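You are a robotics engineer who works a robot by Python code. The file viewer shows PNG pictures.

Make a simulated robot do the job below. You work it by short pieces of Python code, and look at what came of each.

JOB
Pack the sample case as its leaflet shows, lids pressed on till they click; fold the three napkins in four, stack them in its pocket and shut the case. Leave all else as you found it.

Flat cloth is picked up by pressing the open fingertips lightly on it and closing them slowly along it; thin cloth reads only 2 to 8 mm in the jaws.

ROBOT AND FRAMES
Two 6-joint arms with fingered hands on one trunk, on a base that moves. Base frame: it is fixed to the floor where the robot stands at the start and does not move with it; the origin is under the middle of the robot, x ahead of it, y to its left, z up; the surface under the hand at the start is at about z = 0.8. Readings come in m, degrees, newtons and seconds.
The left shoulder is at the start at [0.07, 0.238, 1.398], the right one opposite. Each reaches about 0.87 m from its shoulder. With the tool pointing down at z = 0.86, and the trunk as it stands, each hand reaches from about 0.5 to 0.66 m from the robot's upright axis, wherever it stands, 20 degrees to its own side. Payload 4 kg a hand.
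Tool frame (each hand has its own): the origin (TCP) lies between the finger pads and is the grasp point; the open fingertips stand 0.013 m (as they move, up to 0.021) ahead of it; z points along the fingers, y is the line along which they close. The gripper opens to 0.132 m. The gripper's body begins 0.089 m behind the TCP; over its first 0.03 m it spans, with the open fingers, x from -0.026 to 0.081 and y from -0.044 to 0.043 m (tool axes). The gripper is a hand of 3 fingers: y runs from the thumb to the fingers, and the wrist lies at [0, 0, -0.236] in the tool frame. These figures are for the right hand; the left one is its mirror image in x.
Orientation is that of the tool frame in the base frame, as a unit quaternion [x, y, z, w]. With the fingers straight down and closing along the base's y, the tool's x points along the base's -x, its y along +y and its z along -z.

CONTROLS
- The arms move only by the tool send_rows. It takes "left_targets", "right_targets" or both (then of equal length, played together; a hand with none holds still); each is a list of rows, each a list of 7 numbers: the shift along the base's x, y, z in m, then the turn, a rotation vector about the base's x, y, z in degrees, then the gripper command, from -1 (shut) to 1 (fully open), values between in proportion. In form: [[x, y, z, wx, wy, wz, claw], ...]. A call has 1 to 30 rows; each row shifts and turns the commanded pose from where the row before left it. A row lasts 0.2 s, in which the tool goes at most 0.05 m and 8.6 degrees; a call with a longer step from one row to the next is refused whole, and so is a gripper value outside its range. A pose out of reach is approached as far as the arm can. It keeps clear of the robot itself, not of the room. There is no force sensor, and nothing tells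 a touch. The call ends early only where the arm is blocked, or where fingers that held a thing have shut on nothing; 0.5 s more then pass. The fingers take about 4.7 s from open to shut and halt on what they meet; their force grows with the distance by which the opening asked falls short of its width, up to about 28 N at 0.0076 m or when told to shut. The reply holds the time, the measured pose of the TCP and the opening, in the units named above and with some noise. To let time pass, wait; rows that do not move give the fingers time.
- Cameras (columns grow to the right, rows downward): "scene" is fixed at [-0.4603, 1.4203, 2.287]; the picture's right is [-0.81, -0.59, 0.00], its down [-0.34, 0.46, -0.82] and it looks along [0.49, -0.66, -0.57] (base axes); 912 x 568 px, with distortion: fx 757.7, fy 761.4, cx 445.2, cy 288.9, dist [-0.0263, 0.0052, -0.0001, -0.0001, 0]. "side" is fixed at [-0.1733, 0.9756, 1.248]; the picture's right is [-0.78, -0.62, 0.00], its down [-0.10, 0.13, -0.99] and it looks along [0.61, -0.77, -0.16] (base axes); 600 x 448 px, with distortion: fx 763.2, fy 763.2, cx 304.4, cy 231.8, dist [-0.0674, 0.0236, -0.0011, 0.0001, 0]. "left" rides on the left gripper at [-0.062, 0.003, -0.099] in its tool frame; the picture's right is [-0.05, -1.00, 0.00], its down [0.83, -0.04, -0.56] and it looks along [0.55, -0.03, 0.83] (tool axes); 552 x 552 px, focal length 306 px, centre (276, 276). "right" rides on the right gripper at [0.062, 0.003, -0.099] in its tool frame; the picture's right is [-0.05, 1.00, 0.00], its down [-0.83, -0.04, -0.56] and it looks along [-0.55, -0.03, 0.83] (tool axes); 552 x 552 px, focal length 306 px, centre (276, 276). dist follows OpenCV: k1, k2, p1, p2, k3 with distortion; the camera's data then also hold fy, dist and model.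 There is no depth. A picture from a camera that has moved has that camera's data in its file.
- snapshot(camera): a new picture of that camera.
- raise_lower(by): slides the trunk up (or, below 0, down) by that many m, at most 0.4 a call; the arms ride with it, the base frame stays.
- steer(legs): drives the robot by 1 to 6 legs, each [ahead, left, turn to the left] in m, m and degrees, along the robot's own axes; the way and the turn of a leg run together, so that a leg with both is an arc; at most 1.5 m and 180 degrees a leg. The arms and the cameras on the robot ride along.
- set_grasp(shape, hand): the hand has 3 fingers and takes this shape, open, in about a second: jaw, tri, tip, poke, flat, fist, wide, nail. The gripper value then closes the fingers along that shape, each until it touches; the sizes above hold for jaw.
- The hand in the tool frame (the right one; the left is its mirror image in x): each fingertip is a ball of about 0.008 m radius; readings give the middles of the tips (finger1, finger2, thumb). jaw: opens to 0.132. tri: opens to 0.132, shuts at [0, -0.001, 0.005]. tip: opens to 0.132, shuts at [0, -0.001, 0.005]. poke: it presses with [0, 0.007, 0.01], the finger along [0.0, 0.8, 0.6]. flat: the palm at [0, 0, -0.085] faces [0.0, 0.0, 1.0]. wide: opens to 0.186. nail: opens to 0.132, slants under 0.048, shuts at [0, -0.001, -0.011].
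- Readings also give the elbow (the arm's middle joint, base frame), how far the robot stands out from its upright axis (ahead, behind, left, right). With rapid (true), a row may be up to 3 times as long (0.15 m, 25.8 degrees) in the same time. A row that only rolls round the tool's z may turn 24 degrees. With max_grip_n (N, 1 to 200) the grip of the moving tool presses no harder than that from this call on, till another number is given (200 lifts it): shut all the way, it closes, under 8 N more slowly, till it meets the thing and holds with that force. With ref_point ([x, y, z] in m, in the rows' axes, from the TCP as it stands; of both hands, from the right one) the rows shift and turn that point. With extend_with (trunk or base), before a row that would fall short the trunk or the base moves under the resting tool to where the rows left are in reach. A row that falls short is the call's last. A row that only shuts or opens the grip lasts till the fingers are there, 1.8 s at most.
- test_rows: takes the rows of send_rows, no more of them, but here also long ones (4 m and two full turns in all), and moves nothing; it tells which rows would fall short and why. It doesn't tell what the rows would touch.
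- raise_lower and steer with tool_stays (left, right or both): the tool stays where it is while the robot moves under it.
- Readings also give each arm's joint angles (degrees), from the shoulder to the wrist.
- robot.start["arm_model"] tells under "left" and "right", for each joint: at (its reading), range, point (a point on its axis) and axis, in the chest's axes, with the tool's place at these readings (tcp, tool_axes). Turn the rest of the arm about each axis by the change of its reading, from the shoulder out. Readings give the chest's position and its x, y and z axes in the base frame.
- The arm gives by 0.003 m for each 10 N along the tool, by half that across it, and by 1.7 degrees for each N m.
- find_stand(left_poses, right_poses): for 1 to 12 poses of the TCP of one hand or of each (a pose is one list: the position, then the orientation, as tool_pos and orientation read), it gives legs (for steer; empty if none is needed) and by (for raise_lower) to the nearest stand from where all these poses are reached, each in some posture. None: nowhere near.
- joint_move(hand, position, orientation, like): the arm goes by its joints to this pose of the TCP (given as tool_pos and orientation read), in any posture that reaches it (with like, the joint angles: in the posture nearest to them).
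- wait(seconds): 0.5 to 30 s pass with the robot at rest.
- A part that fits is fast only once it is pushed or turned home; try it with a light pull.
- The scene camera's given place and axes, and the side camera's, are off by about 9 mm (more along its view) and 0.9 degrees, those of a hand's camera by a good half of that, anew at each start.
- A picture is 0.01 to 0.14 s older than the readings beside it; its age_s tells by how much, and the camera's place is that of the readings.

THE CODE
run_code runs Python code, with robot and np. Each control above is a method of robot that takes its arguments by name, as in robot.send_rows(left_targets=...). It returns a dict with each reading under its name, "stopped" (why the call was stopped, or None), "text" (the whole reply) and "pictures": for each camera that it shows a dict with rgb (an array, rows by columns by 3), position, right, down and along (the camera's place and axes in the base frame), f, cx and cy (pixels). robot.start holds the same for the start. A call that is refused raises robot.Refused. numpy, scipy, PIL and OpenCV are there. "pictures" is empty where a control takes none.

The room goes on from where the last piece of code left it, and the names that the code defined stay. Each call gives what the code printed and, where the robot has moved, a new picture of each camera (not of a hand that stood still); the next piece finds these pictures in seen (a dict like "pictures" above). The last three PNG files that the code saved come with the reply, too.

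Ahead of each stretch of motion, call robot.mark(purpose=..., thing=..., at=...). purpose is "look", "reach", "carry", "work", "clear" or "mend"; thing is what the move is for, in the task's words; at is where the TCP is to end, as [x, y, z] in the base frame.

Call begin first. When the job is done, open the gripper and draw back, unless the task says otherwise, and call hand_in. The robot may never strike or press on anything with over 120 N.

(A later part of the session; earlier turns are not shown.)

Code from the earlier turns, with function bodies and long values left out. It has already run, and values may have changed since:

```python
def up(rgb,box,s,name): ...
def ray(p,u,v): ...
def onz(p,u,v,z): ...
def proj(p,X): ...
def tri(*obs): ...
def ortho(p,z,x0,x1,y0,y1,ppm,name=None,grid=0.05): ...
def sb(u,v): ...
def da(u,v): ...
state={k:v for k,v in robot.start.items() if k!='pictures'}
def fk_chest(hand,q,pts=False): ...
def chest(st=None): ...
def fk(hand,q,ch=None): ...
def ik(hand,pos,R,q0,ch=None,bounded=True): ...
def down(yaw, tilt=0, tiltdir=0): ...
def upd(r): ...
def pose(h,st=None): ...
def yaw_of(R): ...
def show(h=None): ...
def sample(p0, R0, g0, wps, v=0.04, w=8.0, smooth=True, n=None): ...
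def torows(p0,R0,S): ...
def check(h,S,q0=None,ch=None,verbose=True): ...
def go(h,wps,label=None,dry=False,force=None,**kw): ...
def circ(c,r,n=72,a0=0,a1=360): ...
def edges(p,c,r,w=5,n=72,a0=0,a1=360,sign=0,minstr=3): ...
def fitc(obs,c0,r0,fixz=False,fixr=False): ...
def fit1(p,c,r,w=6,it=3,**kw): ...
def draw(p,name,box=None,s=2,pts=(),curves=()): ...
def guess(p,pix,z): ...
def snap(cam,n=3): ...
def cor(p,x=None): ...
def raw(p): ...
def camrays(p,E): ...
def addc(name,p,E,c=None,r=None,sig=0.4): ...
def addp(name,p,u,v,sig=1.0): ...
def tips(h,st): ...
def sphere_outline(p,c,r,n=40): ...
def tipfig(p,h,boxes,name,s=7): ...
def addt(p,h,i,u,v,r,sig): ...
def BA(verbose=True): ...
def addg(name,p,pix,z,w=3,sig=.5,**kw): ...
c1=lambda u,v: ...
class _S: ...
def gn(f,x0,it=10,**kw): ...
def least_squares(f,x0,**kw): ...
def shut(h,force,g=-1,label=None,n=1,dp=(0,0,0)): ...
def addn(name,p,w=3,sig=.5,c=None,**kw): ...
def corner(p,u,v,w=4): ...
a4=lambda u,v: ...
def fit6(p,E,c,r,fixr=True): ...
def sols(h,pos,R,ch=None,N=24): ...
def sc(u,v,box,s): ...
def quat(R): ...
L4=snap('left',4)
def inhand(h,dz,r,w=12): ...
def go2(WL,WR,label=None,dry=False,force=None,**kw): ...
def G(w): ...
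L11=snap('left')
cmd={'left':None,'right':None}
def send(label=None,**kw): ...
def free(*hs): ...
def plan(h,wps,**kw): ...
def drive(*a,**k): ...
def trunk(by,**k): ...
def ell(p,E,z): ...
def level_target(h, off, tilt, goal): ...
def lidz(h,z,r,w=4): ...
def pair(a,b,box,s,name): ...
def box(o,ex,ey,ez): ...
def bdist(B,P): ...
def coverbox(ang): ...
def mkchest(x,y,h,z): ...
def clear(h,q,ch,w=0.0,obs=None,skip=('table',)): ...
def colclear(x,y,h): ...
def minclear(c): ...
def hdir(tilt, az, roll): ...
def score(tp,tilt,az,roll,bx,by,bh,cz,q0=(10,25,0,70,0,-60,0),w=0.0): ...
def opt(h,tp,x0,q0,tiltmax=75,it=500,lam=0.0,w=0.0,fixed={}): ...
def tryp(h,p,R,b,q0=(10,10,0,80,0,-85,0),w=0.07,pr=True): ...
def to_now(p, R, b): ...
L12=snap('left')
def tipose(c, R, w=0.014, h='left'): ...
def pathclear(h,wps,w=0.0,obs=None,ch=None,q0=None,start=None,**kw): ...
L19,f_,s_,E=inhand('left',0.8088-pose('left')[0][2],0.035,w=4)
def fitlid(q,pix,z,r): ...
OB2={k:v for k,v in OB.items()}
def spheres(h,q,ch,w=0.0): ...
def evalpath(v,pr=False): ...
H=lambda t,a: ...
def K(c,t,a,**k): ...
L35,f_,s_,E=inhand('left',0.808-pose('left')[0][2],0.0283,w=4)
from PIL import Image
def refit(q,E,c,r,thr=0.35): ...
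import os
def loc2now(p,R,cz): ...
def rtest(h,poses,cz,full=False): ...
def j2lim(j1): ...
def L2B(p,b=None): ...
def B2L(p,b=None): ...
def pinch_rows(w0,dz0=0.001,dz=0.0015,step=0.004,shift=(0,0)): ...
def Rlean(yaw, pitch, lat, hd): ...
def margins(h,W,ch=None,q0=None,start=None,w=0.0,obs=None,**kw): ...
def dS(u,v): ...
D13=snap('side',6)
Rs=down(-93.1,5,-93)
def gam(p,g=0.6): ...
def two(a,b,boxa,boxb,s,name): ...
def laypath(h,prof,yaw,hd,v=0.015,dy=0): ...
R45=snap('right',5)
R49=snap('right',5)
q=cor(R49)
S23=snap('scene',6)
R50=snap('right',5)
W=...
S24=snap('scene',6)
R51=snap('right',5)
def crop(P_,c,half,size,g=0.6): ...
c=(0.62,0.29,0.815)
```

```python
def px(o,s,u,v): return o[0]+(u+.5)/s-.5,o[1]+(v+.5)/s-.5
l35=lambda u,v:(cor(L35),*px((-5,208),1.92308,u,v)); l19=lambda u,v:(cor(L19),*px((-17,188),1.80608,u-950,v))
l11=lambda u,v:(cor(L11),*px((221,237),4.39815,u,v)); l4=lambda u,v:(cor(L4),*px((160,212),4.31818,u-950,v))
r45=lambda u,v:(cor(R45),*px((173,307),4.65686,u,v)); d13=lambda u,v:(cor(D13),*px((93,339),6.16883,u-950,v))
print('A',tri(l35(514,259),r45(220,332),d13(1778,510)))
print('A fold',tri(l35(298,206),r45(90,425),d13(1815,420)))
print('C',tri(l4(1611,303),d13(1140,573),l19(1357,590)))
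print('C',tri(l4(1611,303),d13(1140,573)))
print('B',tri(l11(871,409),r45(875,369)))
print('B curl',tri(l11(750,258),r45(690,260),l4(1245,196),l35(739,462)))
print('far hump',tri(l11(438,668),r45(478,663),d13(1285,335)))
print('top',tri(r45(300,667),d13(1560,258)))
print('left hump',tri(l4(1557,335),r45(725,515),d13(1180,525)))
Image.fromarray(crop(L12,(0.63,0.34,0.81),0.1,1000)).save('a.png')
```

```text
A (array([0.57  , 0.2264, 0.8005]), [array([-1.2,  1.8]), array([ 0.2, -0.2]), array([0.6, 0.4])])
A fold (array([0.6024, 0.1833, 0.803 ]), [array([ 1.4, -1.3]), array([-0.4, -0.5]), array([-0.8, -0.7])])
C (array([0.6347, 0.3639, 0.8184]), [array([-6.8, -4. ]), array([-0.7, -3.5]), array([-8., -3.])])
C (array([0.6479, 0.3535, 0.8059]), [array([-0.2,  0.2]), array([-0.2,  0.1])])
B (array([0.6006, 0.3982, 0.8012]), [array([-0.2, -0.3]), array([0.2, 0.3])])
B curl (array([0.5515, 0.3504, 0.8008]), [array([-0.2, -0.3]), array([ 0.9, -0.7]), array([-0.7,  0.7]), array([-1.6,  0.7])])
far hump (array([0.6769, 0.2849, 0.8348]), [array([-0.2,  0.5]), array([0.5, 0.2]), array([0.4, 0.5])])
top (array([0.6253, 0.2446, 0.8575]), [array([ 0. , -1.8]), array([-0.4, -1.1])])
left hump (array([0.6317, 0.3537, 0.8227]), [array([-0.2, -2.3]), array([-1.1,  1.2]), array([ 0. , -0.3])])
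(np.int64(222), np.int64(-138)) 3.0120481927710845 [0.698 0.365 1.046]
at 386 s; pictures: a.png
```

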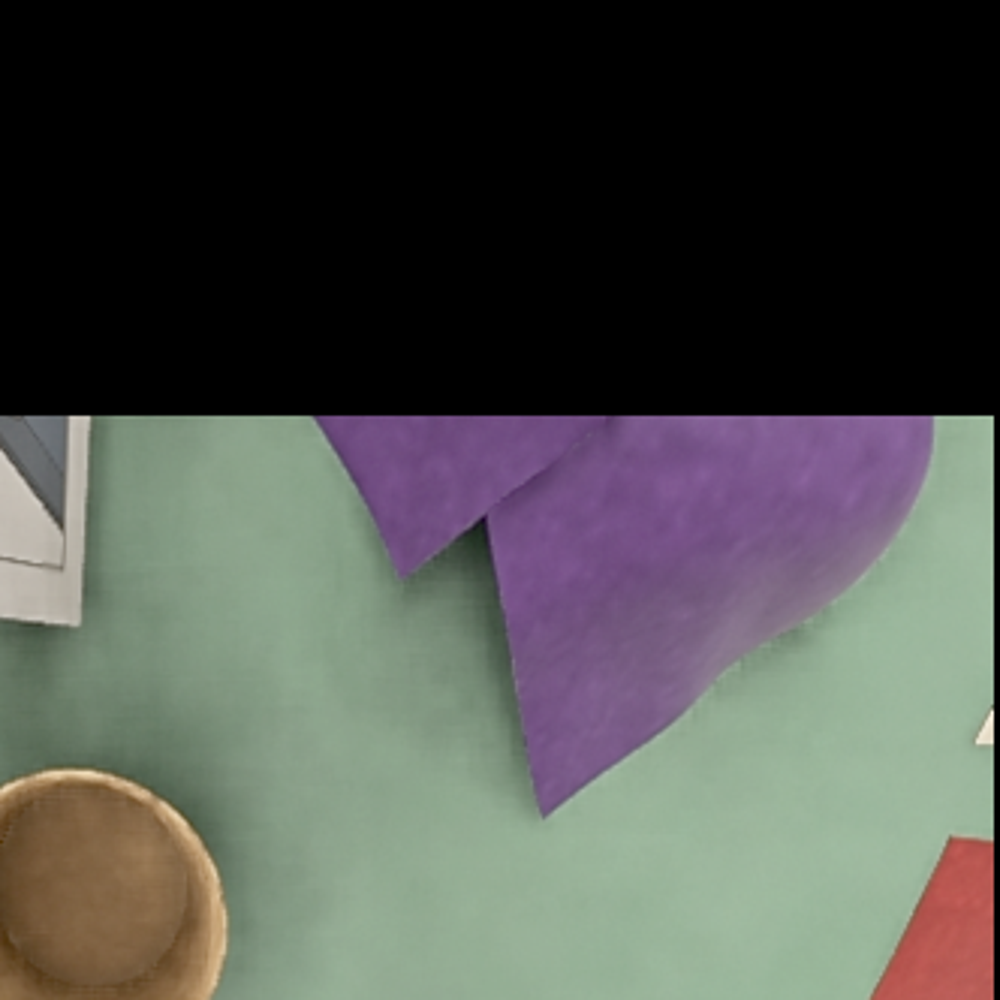

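```python
stC=(0.18,0.185,0.0)
ch=mkchest(*stC,1.4904)
RC=down(8,1.5,98)
PC=np.array([0.653,0.345,0.8115])
q,e=ik('left',PC,RC,(20,-8,0,45,0,-66,95),ch); print(q.round(),e,q[1]-j2lim(q[0]),{k:v for k,v in clear('left',q,ch,0.04,OB2).items() if v[0]<0.08},colclear(*stC))
pl,Rl=to_now(np.r_[PC[:2],0.93],down(8),stC); pr,Rr=to_now(np.array([0.40,-0.085,0.95]),down(-90),stC)
WL=[dict(p=pl,R=Rl,g=G(0.036))]; WR=[dict(p=pr,R=Rr)]
margins('left',WL,w=0.04); margins('right',WR,w=0.04)
go2(WL,WR,dry=True)
```

```text
[ 19.  -9.   0.  47. -10. -67. 105.] 4.947213706085651e-13 1.0573251421951095 {'leaf': (0.033, 27)} 0.09000000000000001
left n 14 err 0.00 j2 margin min -1.4 at 13 j4 min 80 j6 -96.0 j7 5.0 100.0 {}
right n 8 err 0.00 j2 margin min 20.7 at 7 j4 min 101 j6 -89.0 j7 7.0 29.0 {}
left n 14 maxerr 0.00 qmin [-10. -11.   0.  80. -11. -96.   5.] qmax [ 11.   4.   0. 105.   4. -91. 100.] end [ 11. -11.   0.  80. -11. -91. 100.]
right n 14 maxerr 0.00 qmin [-36.  12.   0.  99.   9. -89.   7.] qmax [-31.  59.   0. 126.  55. -64.  29.] end [-36.  12.   0. 126.   9. -89.   7.]
left hand would fall short: row 12, 13, 14 (row 12: the arm would meet the robot's body; short by 0.004 m and 3.0 degrees; no clear posture reaches the last pose from here; it does with the base -0.071 m ahead and -0.071 to the left; it does with the tool turned by [-13.0, -8.0, 0.0] degrees about the base axes; with extend_with the robot looks for a place from which the rows are in reach)
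left fingertips at the last pose, as now bent (base frame): [[0.246, 0.705, 0.925], [0.226, 0.693, 0.925], [0.262, 0.655, 0.926]]
right fingertips at the last pose, as now bent (base frame): [[0.2, 0.205, 0.945], [0.209, 0.183, 0.945], [0.152, 0.172, 0.946]]
at 386 s; pictures: scene, side
```

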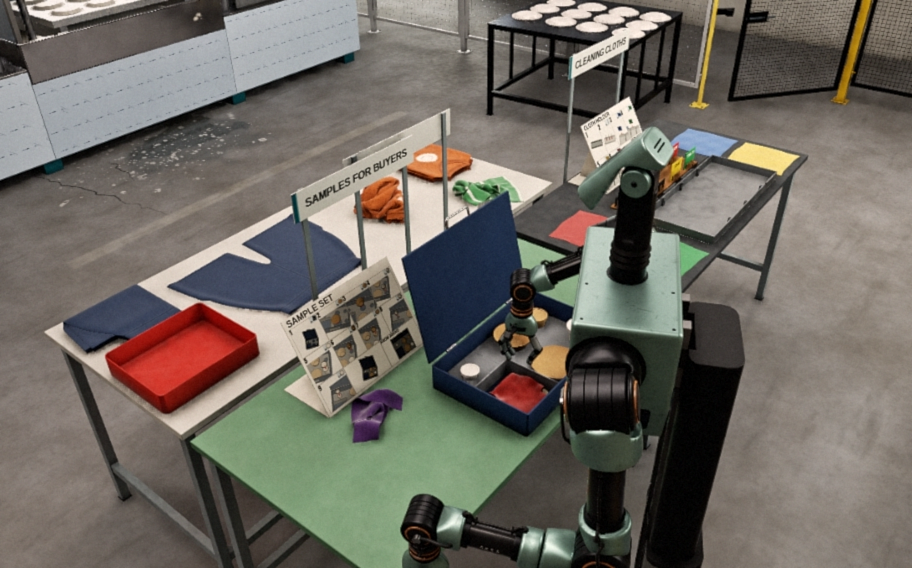

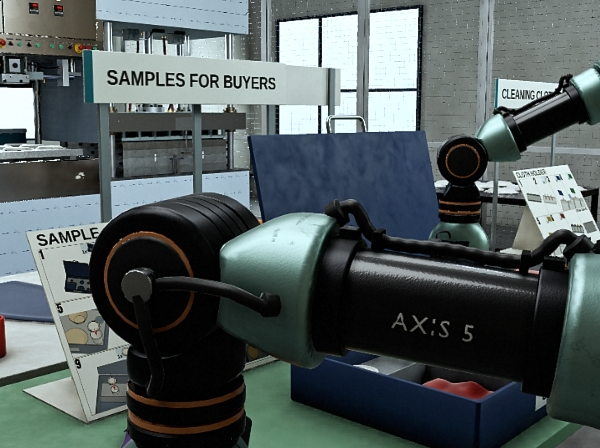

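```python
stC=(0.18,0.163,0.0)
pl,Rl=to_now(np.r_[PC[:2],0.915],down(8),stC); pr,Rr=to_now(np.array([0.40,-0.10,0.95]),down(-90),stC)
WL=[dict(p=pl,R=Rl,g=G(0.036))]; WR=[dict(p=pr,R=Rr)]
SL,rl=plan('left',WL,n=14); SR,rr=plan('right',WR,n=14)
t=robot.test_rows(left_targets=rl,right_targets=rr)['text']; print(t[:100])
if t.startswith('every'):
    robot.mark(purpose='reach',thing='purple napkin (far left corner)',at=[float(x) for x in PC])
    send('to purple',left_targets=rl,right_targets=rr)
    drive(*stC)
    L53=snap('left',6)
    draw(gam(L53),'a.png',(120,60,440,380),3)
    ortho(gam(cor(L53)),0.806,0.53,0.73,0.17,0.42,4000,'b.png',0.02);
```

```text
every row is in reach
left fingertips at the last pose, as now bent (base frame): [[0.238, 0.726, 0.
left [0.6577 0.3389 0.9144] yaw 7.1 z [ 0.003  0.008 -1.   ] open 0.036 q [10.4, -7.9, 0.0, 79.1, -8.2, -89.3, 99.4]
right [ 0.3983 -0.1036  0.9499] yaw -90.9 z [-0.003  0.    -1.   ] open 0.0401 q [-36.5, 9.1, 0.0, 126.6, 7.3, -89.7, 5.5]
t 393.1 base [0.1839, 0.1619, -0.9] chest [0.1834, 0.1618, 1.4904] stopped None
at 393 s; pictures: scene, right, left, side, a.png, b.png
```

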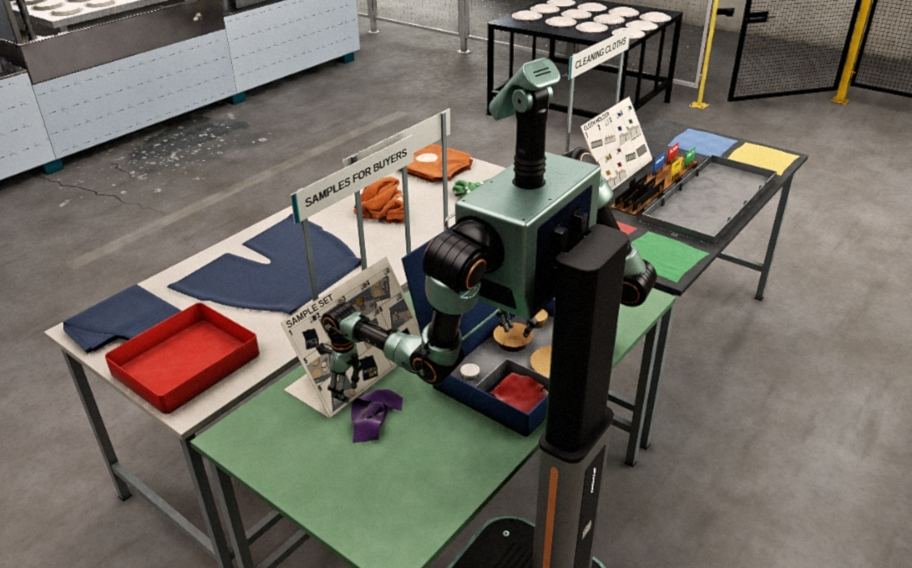

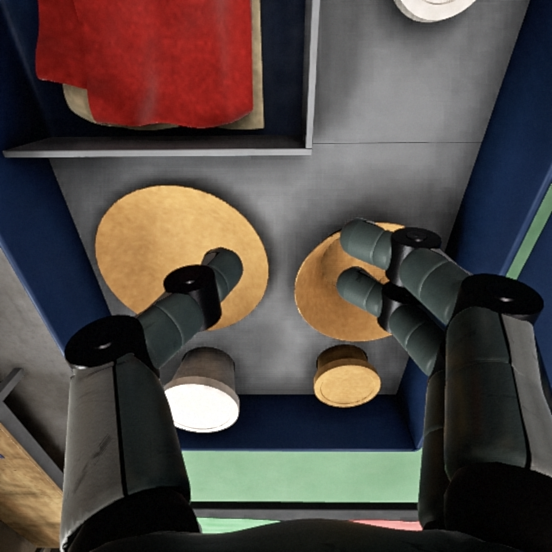

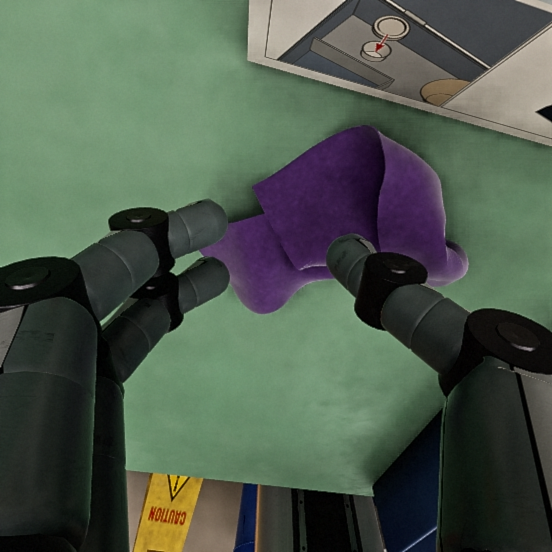

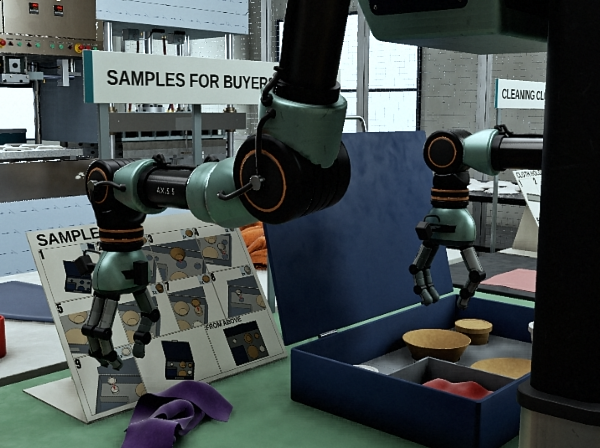

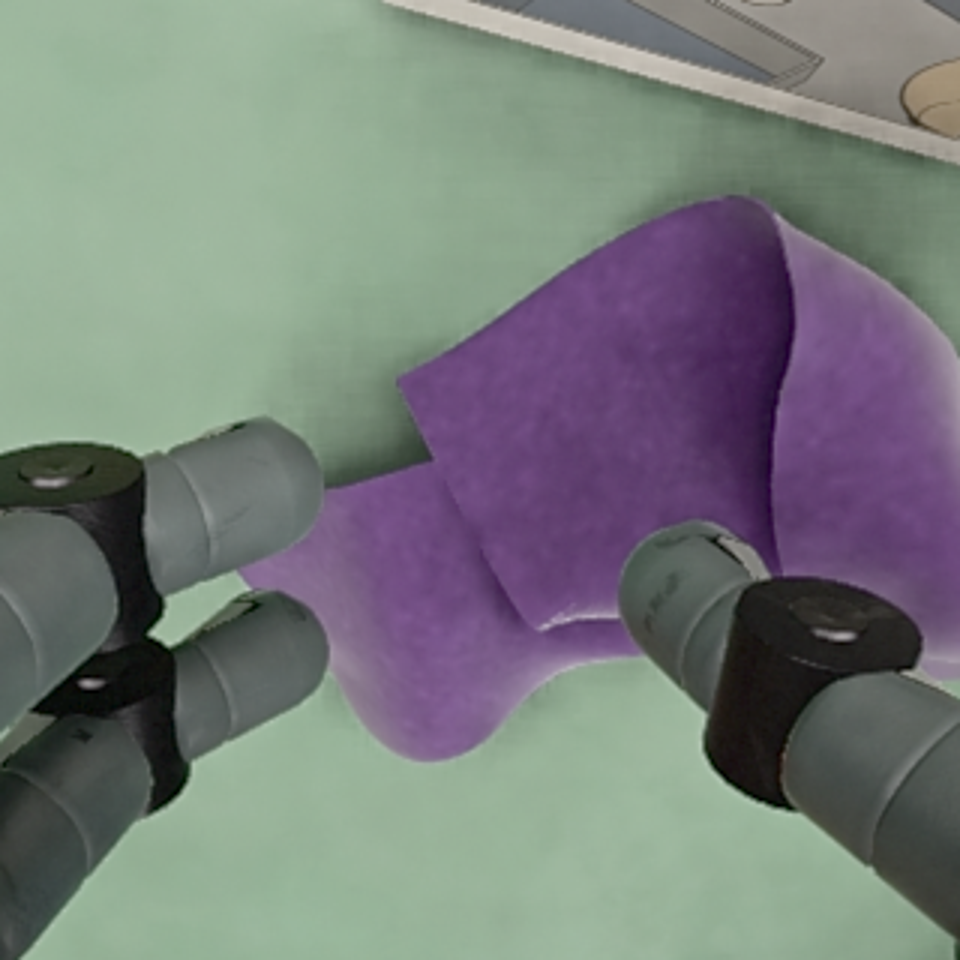

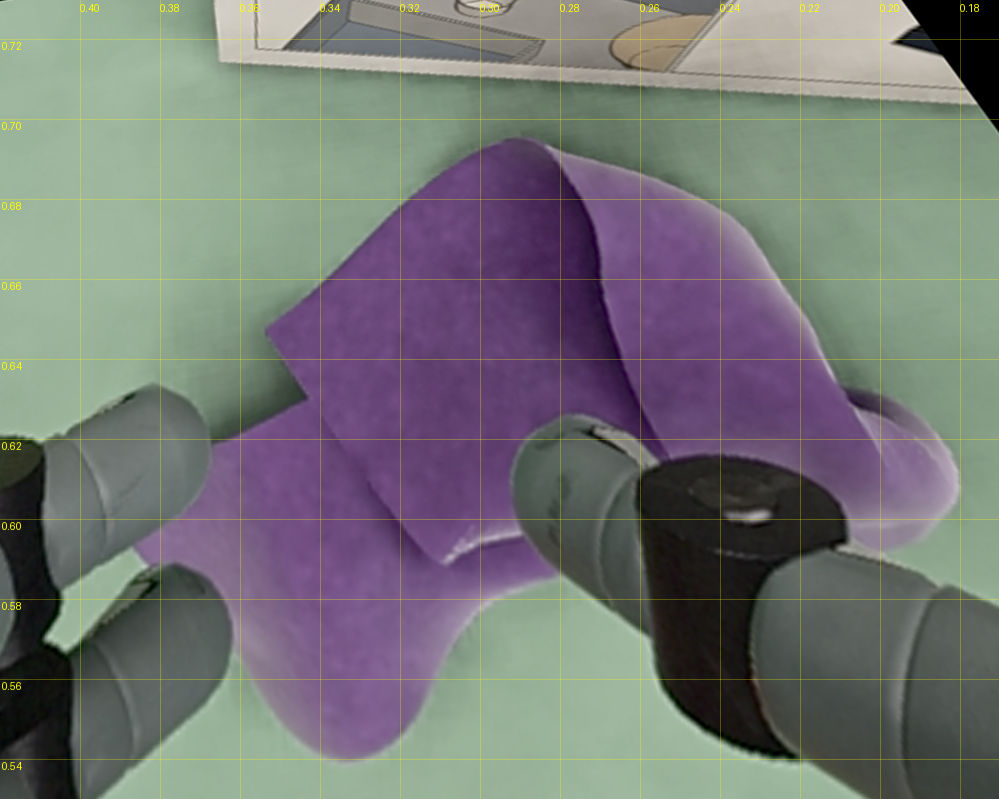

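```python
RC=down(5,1.5,95)
PC=np.array([0.654,0.346,0.8112])
W=[dict(p=PC+[0.001,0,0.035],R=RC,g=G(0.033),v=0.025),dict(p=PC+[0,0,0.009],v=0.01),dict(p=PC,v=0.003)]
margins('left',W,w=0.033)
go('left',W,'press C')
L54=snap('left',5); draw(gam(L54),'a.png',(120,100,440,380),3)
```

```text
left n 10 err 0.00 j2 margin min 2.1 at 0 j4 min 50 j6 -87.0 j7 99.0 100.0 {'leaf': (0.031, 27, 9)}
left [0.6539 0.3456 0.8151] yaw 5.0 z [ 0.001  0.016 -1.   ] open 0.0313 q [16.1, -5.5, 0.0, 52.8, -6.6, -69.1, 99.7]
t 395.6 base [0.1838, 0.1619, -0.9] chest [0.1811, 0.1621, 1.4905] stopped None
  off [-0.0001 -0.0004  0.0039]
at 396 s; pictures: scene, left, side, a.png
```

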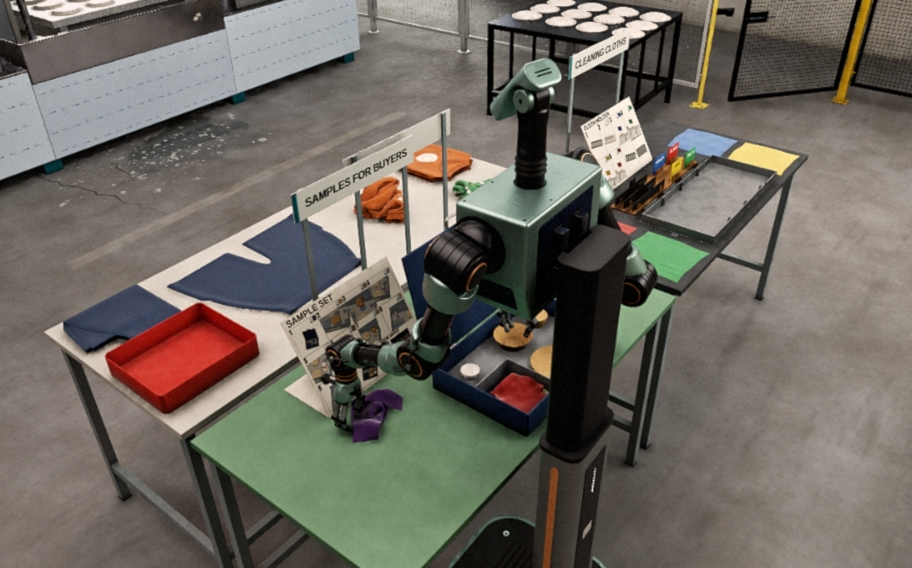

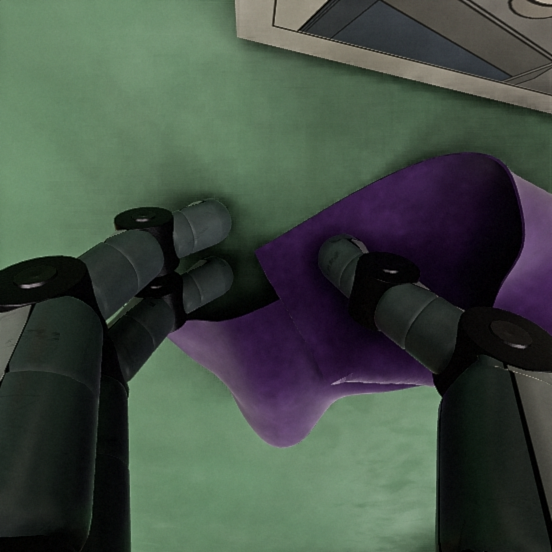

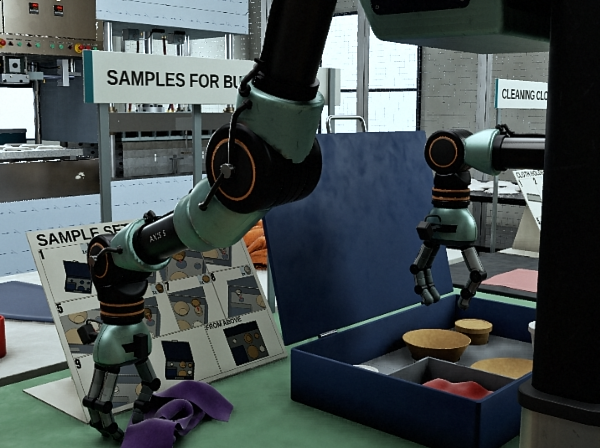

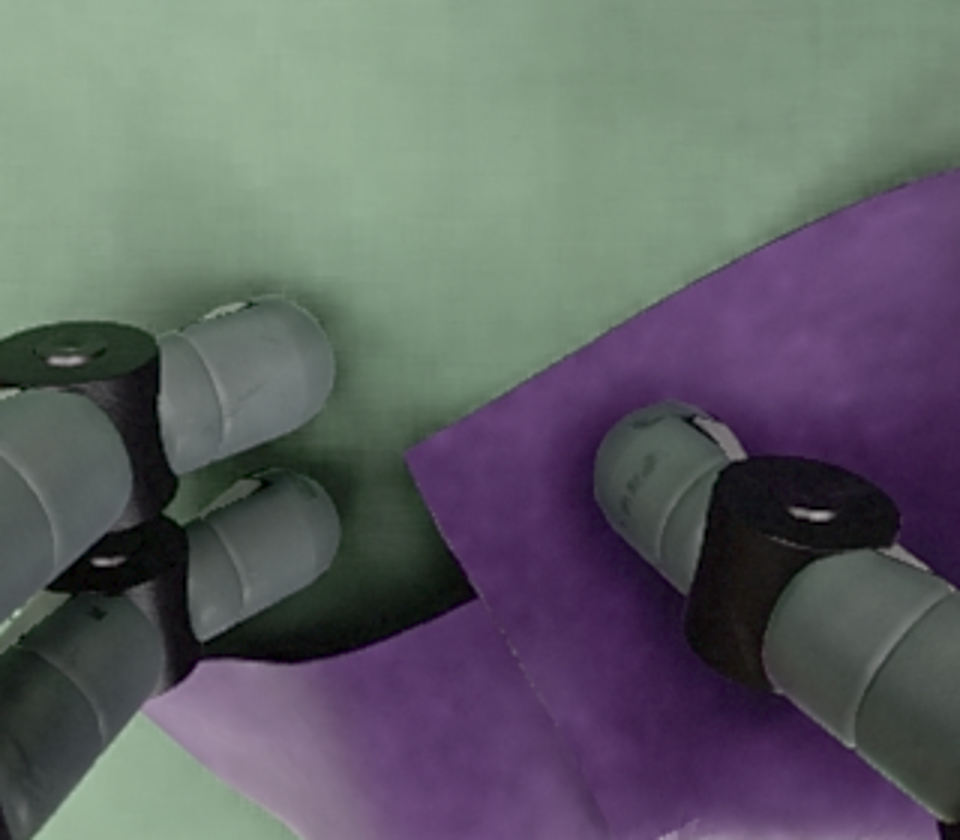

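```python
robot.mark(purpose='work',thing='purple napkin (spread out)',at=[0.654,0.346,0.815])
r=send('pinch C',left_targets=[[0,0,0,0,0,0,-1.0]]); show('left'); print(state['left_fingertips'])
L55=snap('left',5); draw(gam(L55),'a.png',(150,130,410,350),4)
```

```text
left [0.6553 0.3465 0.8148] yaw 5.0 z [-0.001  0.02  -1.   ] open 0.0 q [16.4, -5.6, 0.0, 52.3, -7.0, -69.0, 99.9]
t 398.0 base [0.1839, 0.162, -0.9] chest [0.1815, 0.1624, 1.4904] stopped None
[[-0.0126, -0.0037, 0.0028], [0.0118, 0.0013, 0.0045], [0.0005, -0.0056, 0.0035]]
at 399 s; pictures: scene, left, side, a.png
```

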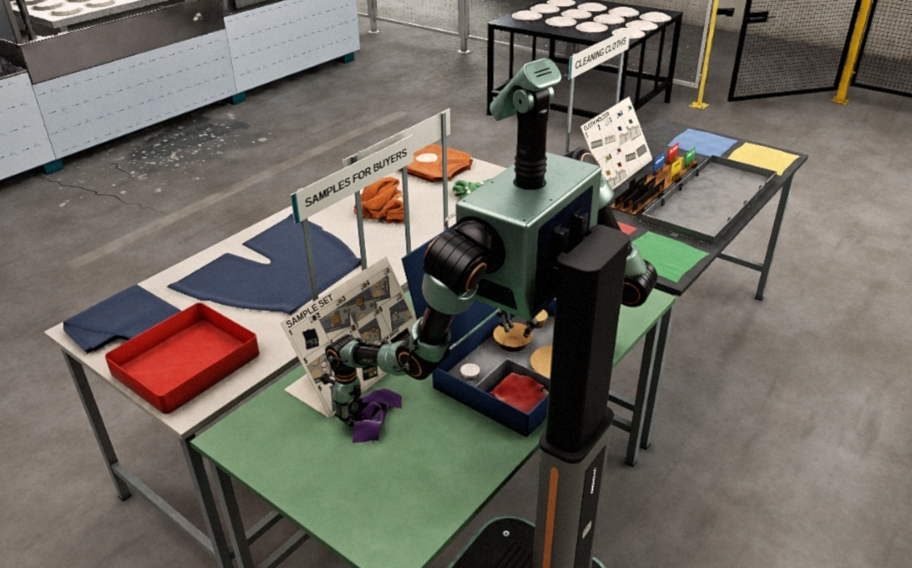

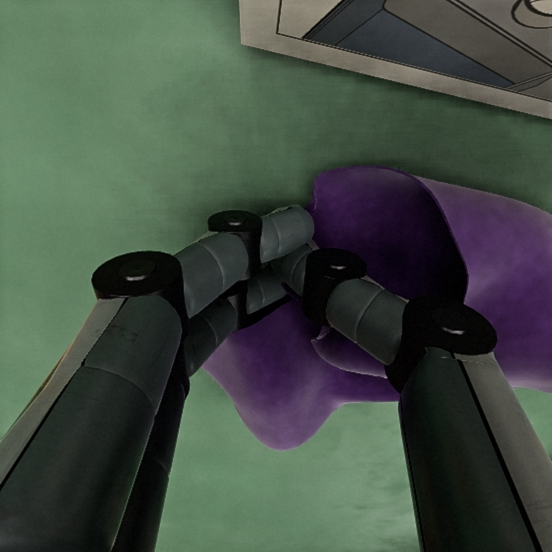

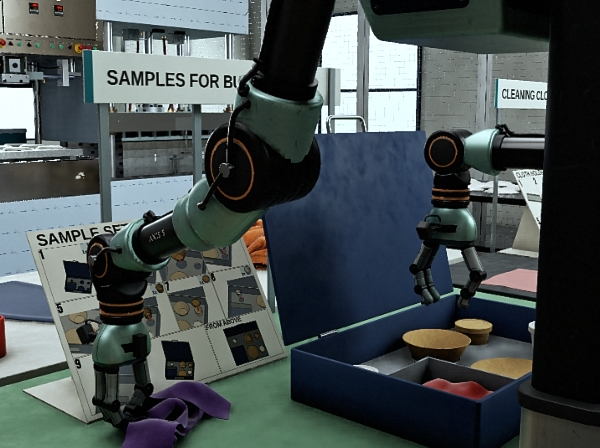

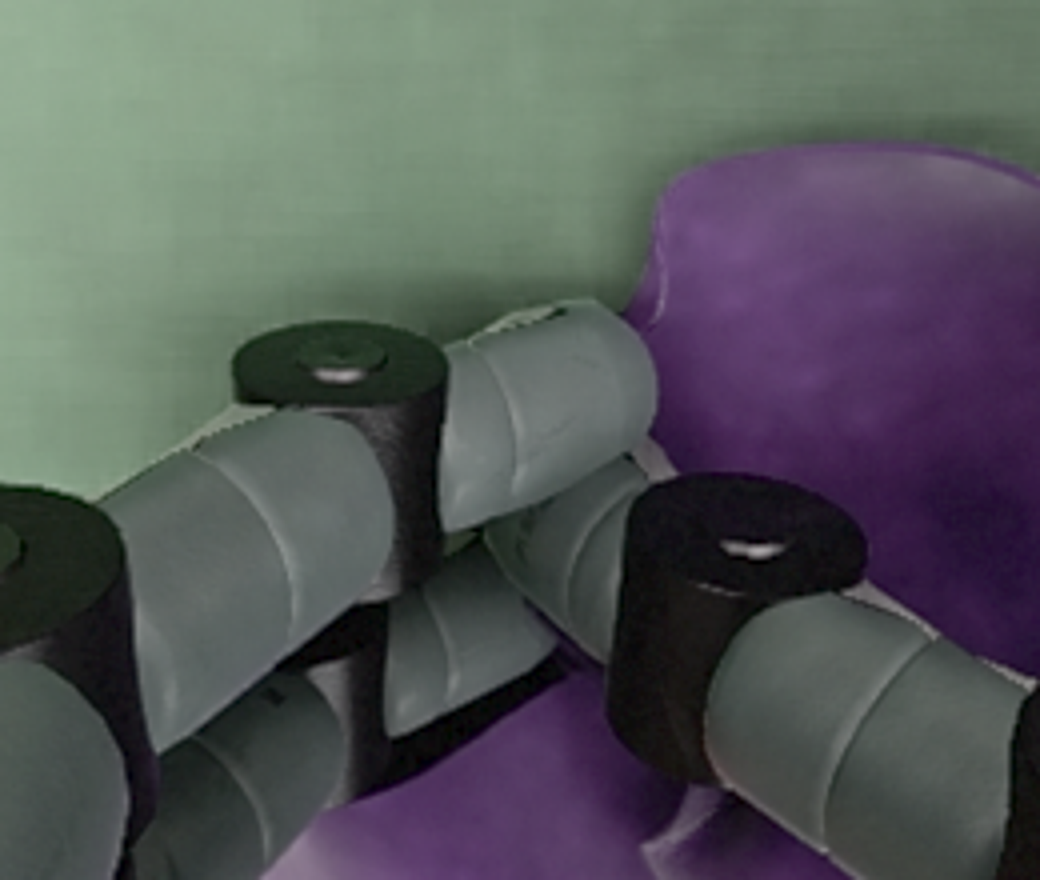

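```python
W=[dict(p=np.array([0.654,0.347,0.822]),v=0.005),dict(p=np.array([0.654,0.352,0.845]),v=0.01)]
go('left',W,'lift C'); print(state['left_fingertips'])
L56=snap('left',5); D14=snap('side',5); draw(gam(L56),'a.png',(150,100,450,400),3.5); draw(gam(D14),'b.png',(70,340,250,448),6)
```

```text
left [0.6537 0.3524 0.8453] yaw 5.0 z [-0.003  0.022 -1.   ] open 0.0 q [12.9, -5.4, 0.0, 63.2, -6.7, -76.4, 98.7]
t 402.3 base [0.1839, 0.1619, -0.9] chest [0.1825, 0.1626, 1.4904] stopped None
  off [-0.0003  0.0004  0.0003]
[[-0.0126, -0.0037, 0.0028], [0.0118, 0.0009, 0.0056], [0.0003, -0.0052, 0.0026]]
at 403 s; pictures: scene, left, side, a.png, b.png
```

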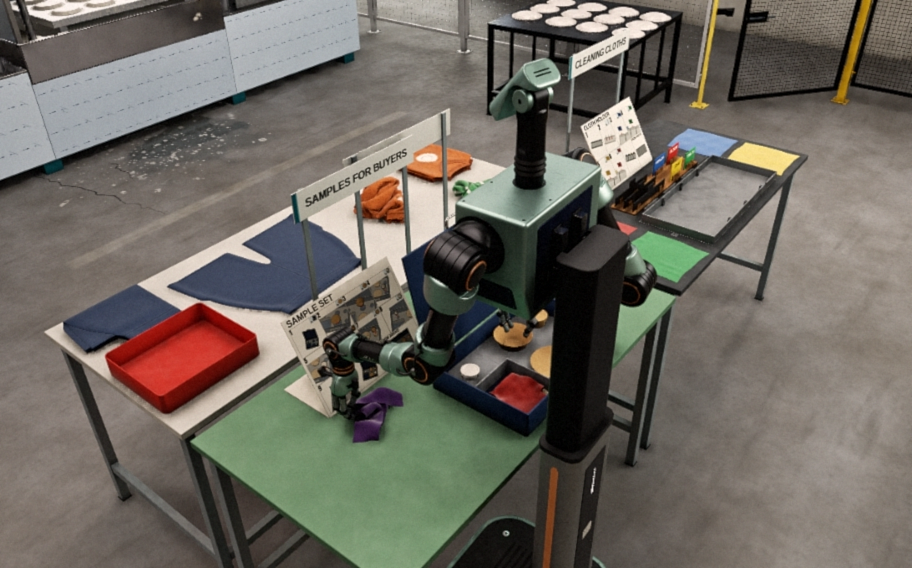

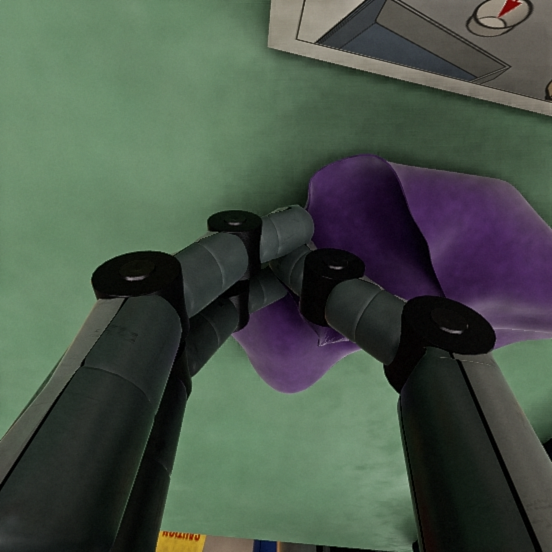

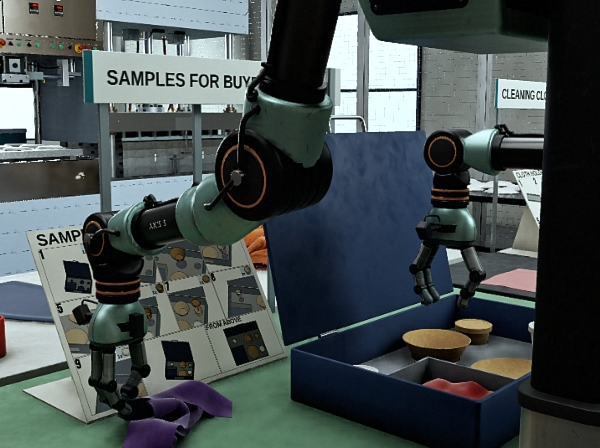

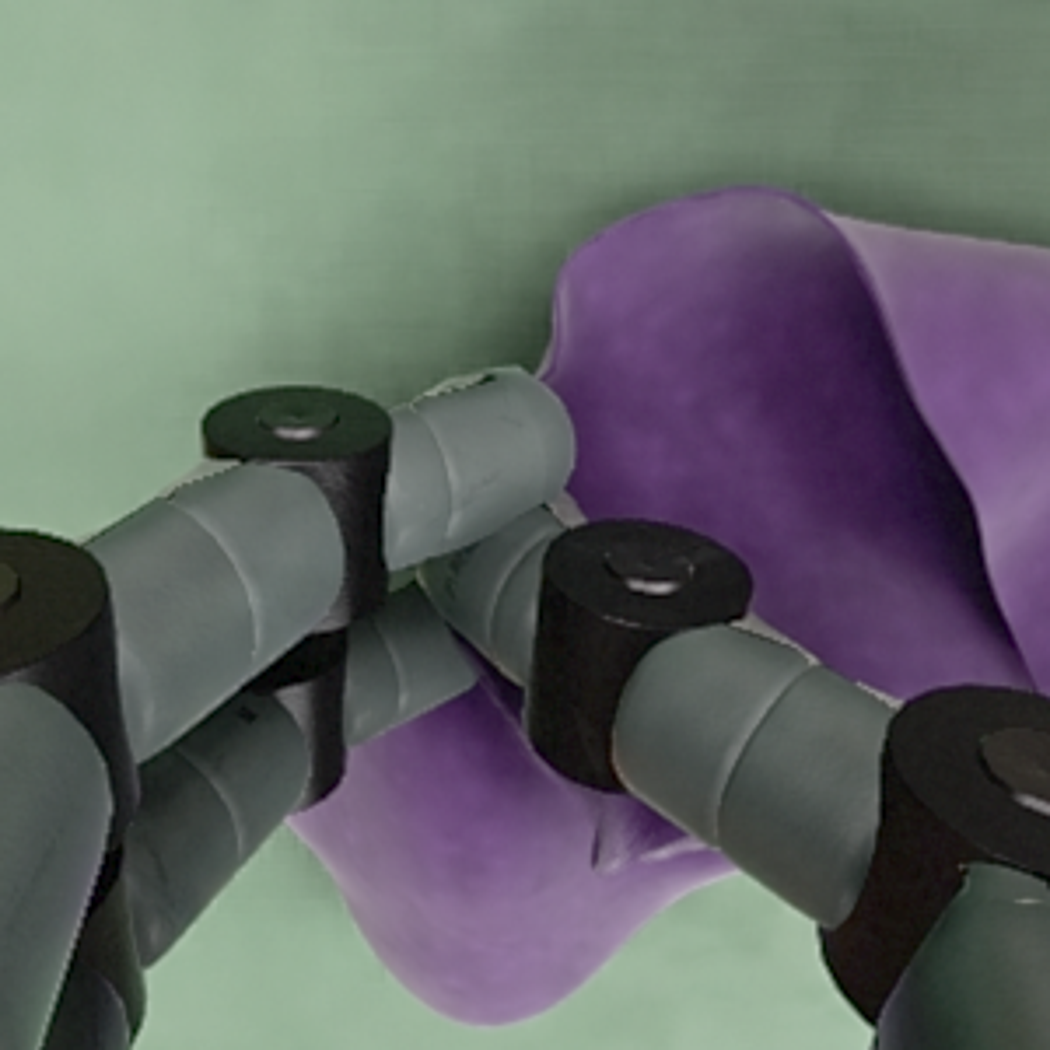

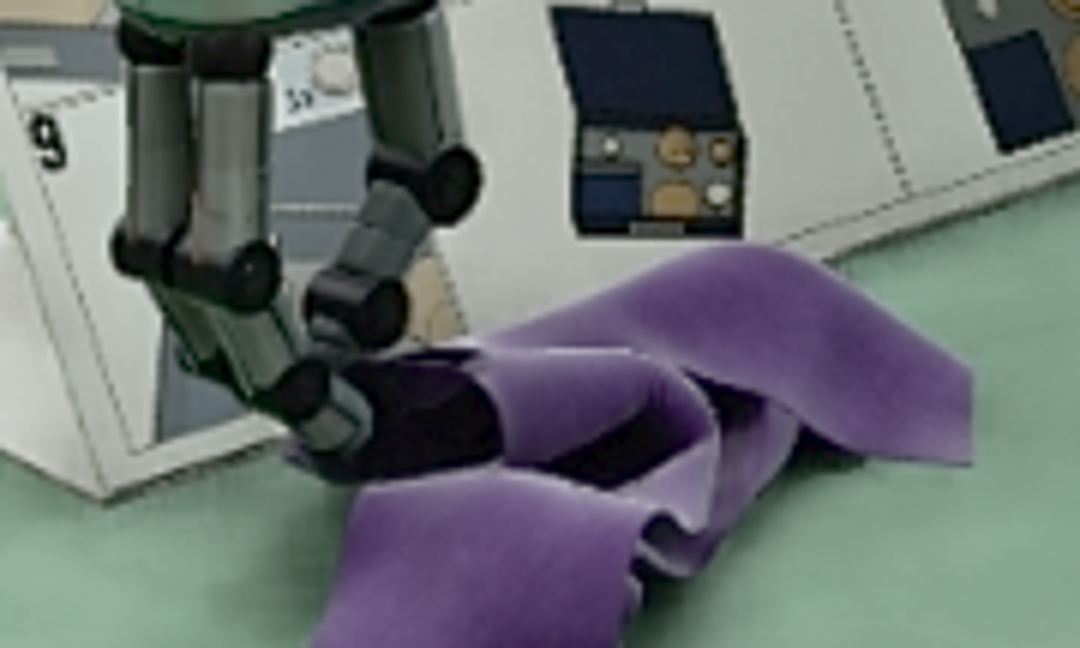

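```python
W=[dict(p=np.array([0.648,0.42,0.85]),R=down(-10),v=0.015),dict(p=np.array([0.60,0.52,0.85]),R=down(-40),v=0.015)]
margins('left',W)
go('left',W,'drag C'); print(state['left_fingertips'])
L57=snap('left',5); D15=snap('side',5); S25=snap('scene',6)
ortho(gam(cor(S25)),0.81,0.45,0.75,0.15,0.6,2200,'a.png'); draw(gam(D15),'b.png',(0,340,250,448),5)
```

```text
left n 13 err 0.00 j2 margin min 5.0 at 0 j4 min 63 j6 -78.0 j7 46.0 97.0 {}
left [0.5992 0.5194 0.85  ] yaw -40.1 z [-0.003 -0.001 -1.   ] open 0.0 q [2.5, 16.6, 0.0, 74.0, 17.1, -77.3, 46.1]
t 408.5 base [0.1839, 0.1619, -0.9] chest [0.1822, 0.1634, 1.4904] stopped None
  off [-0.0008 -0.0006  0.    ]
[[-0.0126, -0.0037, 0.0028], [0.0124, 0.0003, 0.0063], [0.0005, -0.0045, 0.0035]]
at 409 s; pictures: scene, left, side, a.png, b.png
```

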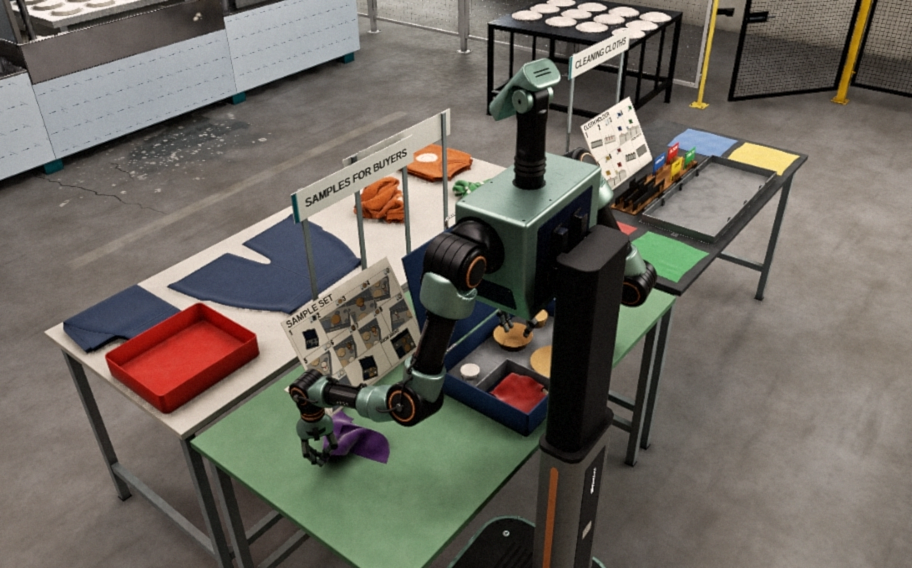

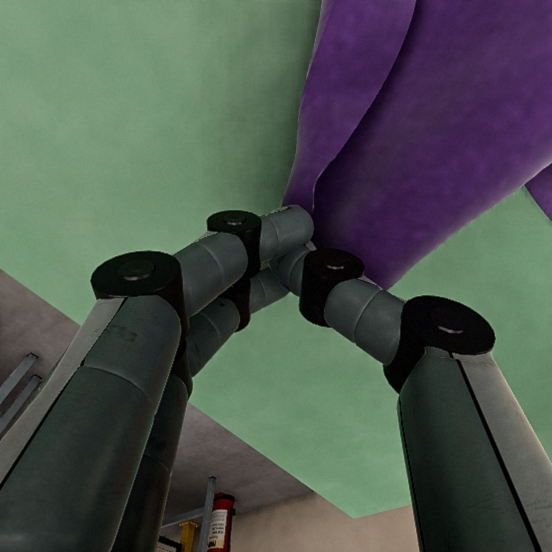

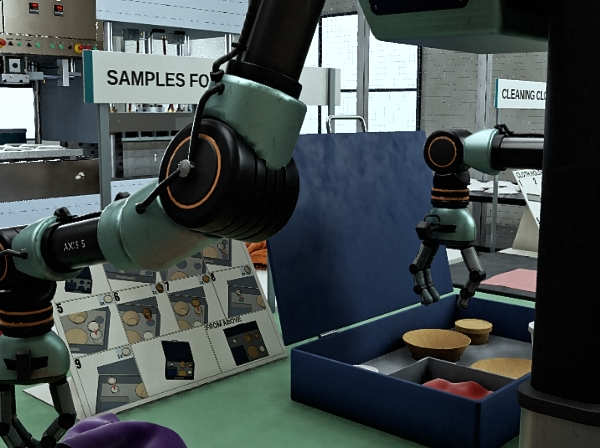

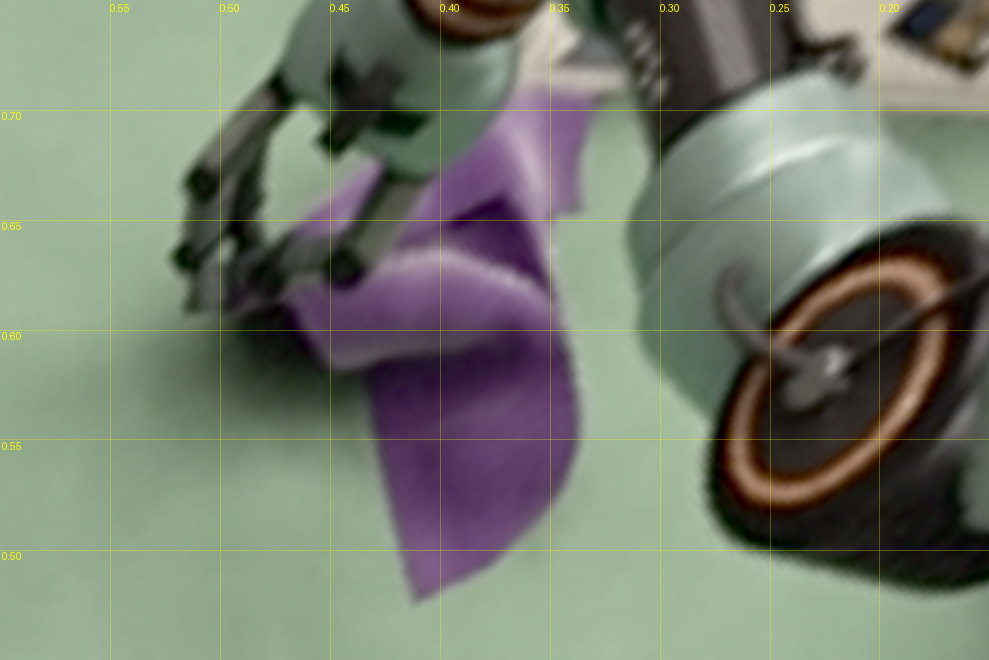

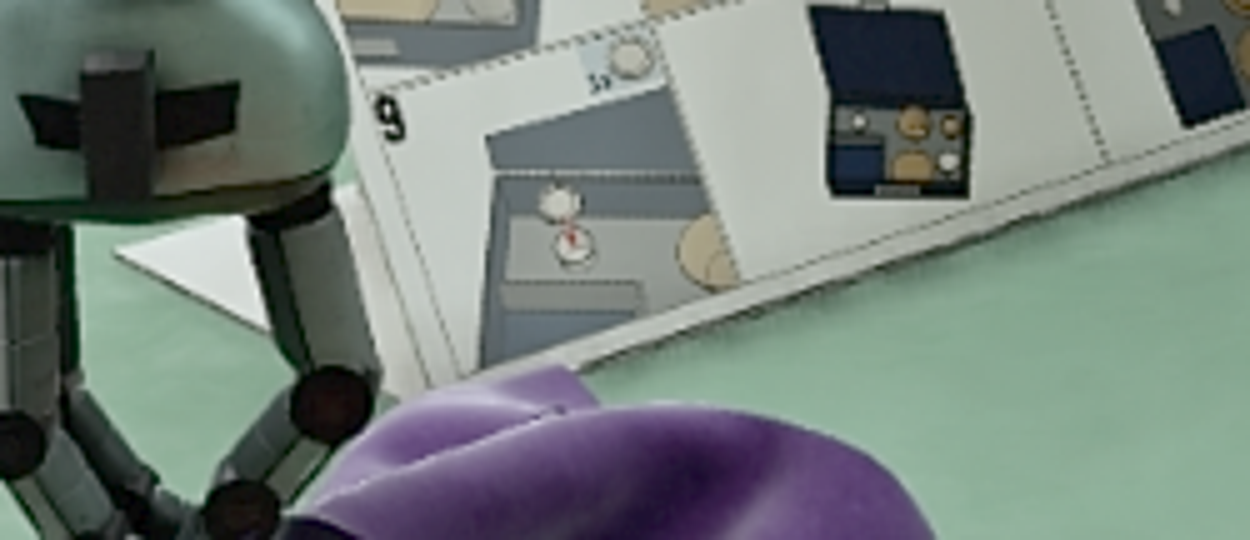

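```python
stA=(0.16,0.283,18.0); ch=mkchest(*stA,1.4904)
pC=cmd['left'][0]; RCl=Rlean(-42,0,-17,18)
q,e=ik('left',pC,RCl,(20,-8,0,45,0,-66,30),ch); print(q.round(),e,q[1]-j2lim(q[0]),colclear(*stA))
for z,lean in ((0.8115,9),(0.88,16)):
    q,e=ik('right',np.array([0.662,0.343,z]),Rlean(-45,0,lean,18),(20,-8,0,45,0,-66,-30),ch); print(q.round(),e,q[1]-j2lim(q[0]),{k:v for k,v in clear('right',q,ch,0.04,OB2).items() if v[0]<0.08})
W=[dict(p=pC,R=RCl)]
margins('left',W)
robot.mark(purpose='reach',thing='purple napkin (second corner)',at=[0.662,0.343,0.815])
go('left',W,'lean C')
drive(*stA,tool_stays='left')
```

```text
[ 20.  -8.   0.  51.  10. -71.  30.] 2.0668869251575658e-10 1.2792930946396108 0.055111649689828394
[ 27. -10.   0.  32.   0. -60. -23.] 3.5166864308505634e-14 2.1437232332547165 {'leaf': (0.018, 35)}
[ 18.  -8.   0.  60.   8. -78. -26.] 6.649285376725997e-13 1.1702554196954544 {'leaf': (0.051, 35)}
left n 4 err 0.00 j2 margin min 27.5 at 0 j4 min 68 j6 -76.0 j7 34.0 44.0 {}
left [0.5996 0.5193 0.8497] yaw -43.2 z [ 0.095 -0.282 -0.955] open 0.0 q [0.6, 24.5, 0.0, 69.4, 44.0, -69.7, 33.9]
t 409.9 base [0.1839, 0.1619, -0.9] chest [0.1823, 0.1635, 1.4904] stopped None
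  off [-0.0004 -0.0007 -0.0003]
left [0.6005 0.5185 0.8497] yaw -43.2 z [ 0.091 -0.275 -0.957] open 0.0 q [19.2, -8.8, 0.0, 52.6, 9.1, -71.1, 29.9]
right [0.448  0.1023 0.95  ] yaw -72.2 z [-0.003 -0.    -1.   ] open 0.0401 q [-36.6, 9.1, 0.0, 126.6, 7.3, -89.7, 5.5]
t 413.3 base [0.1519, 0.2849, 17.8] chest [0.1593, 0.2847, 1.4904] stopped None
at 413 s; pictures: scene, right, left, side
```

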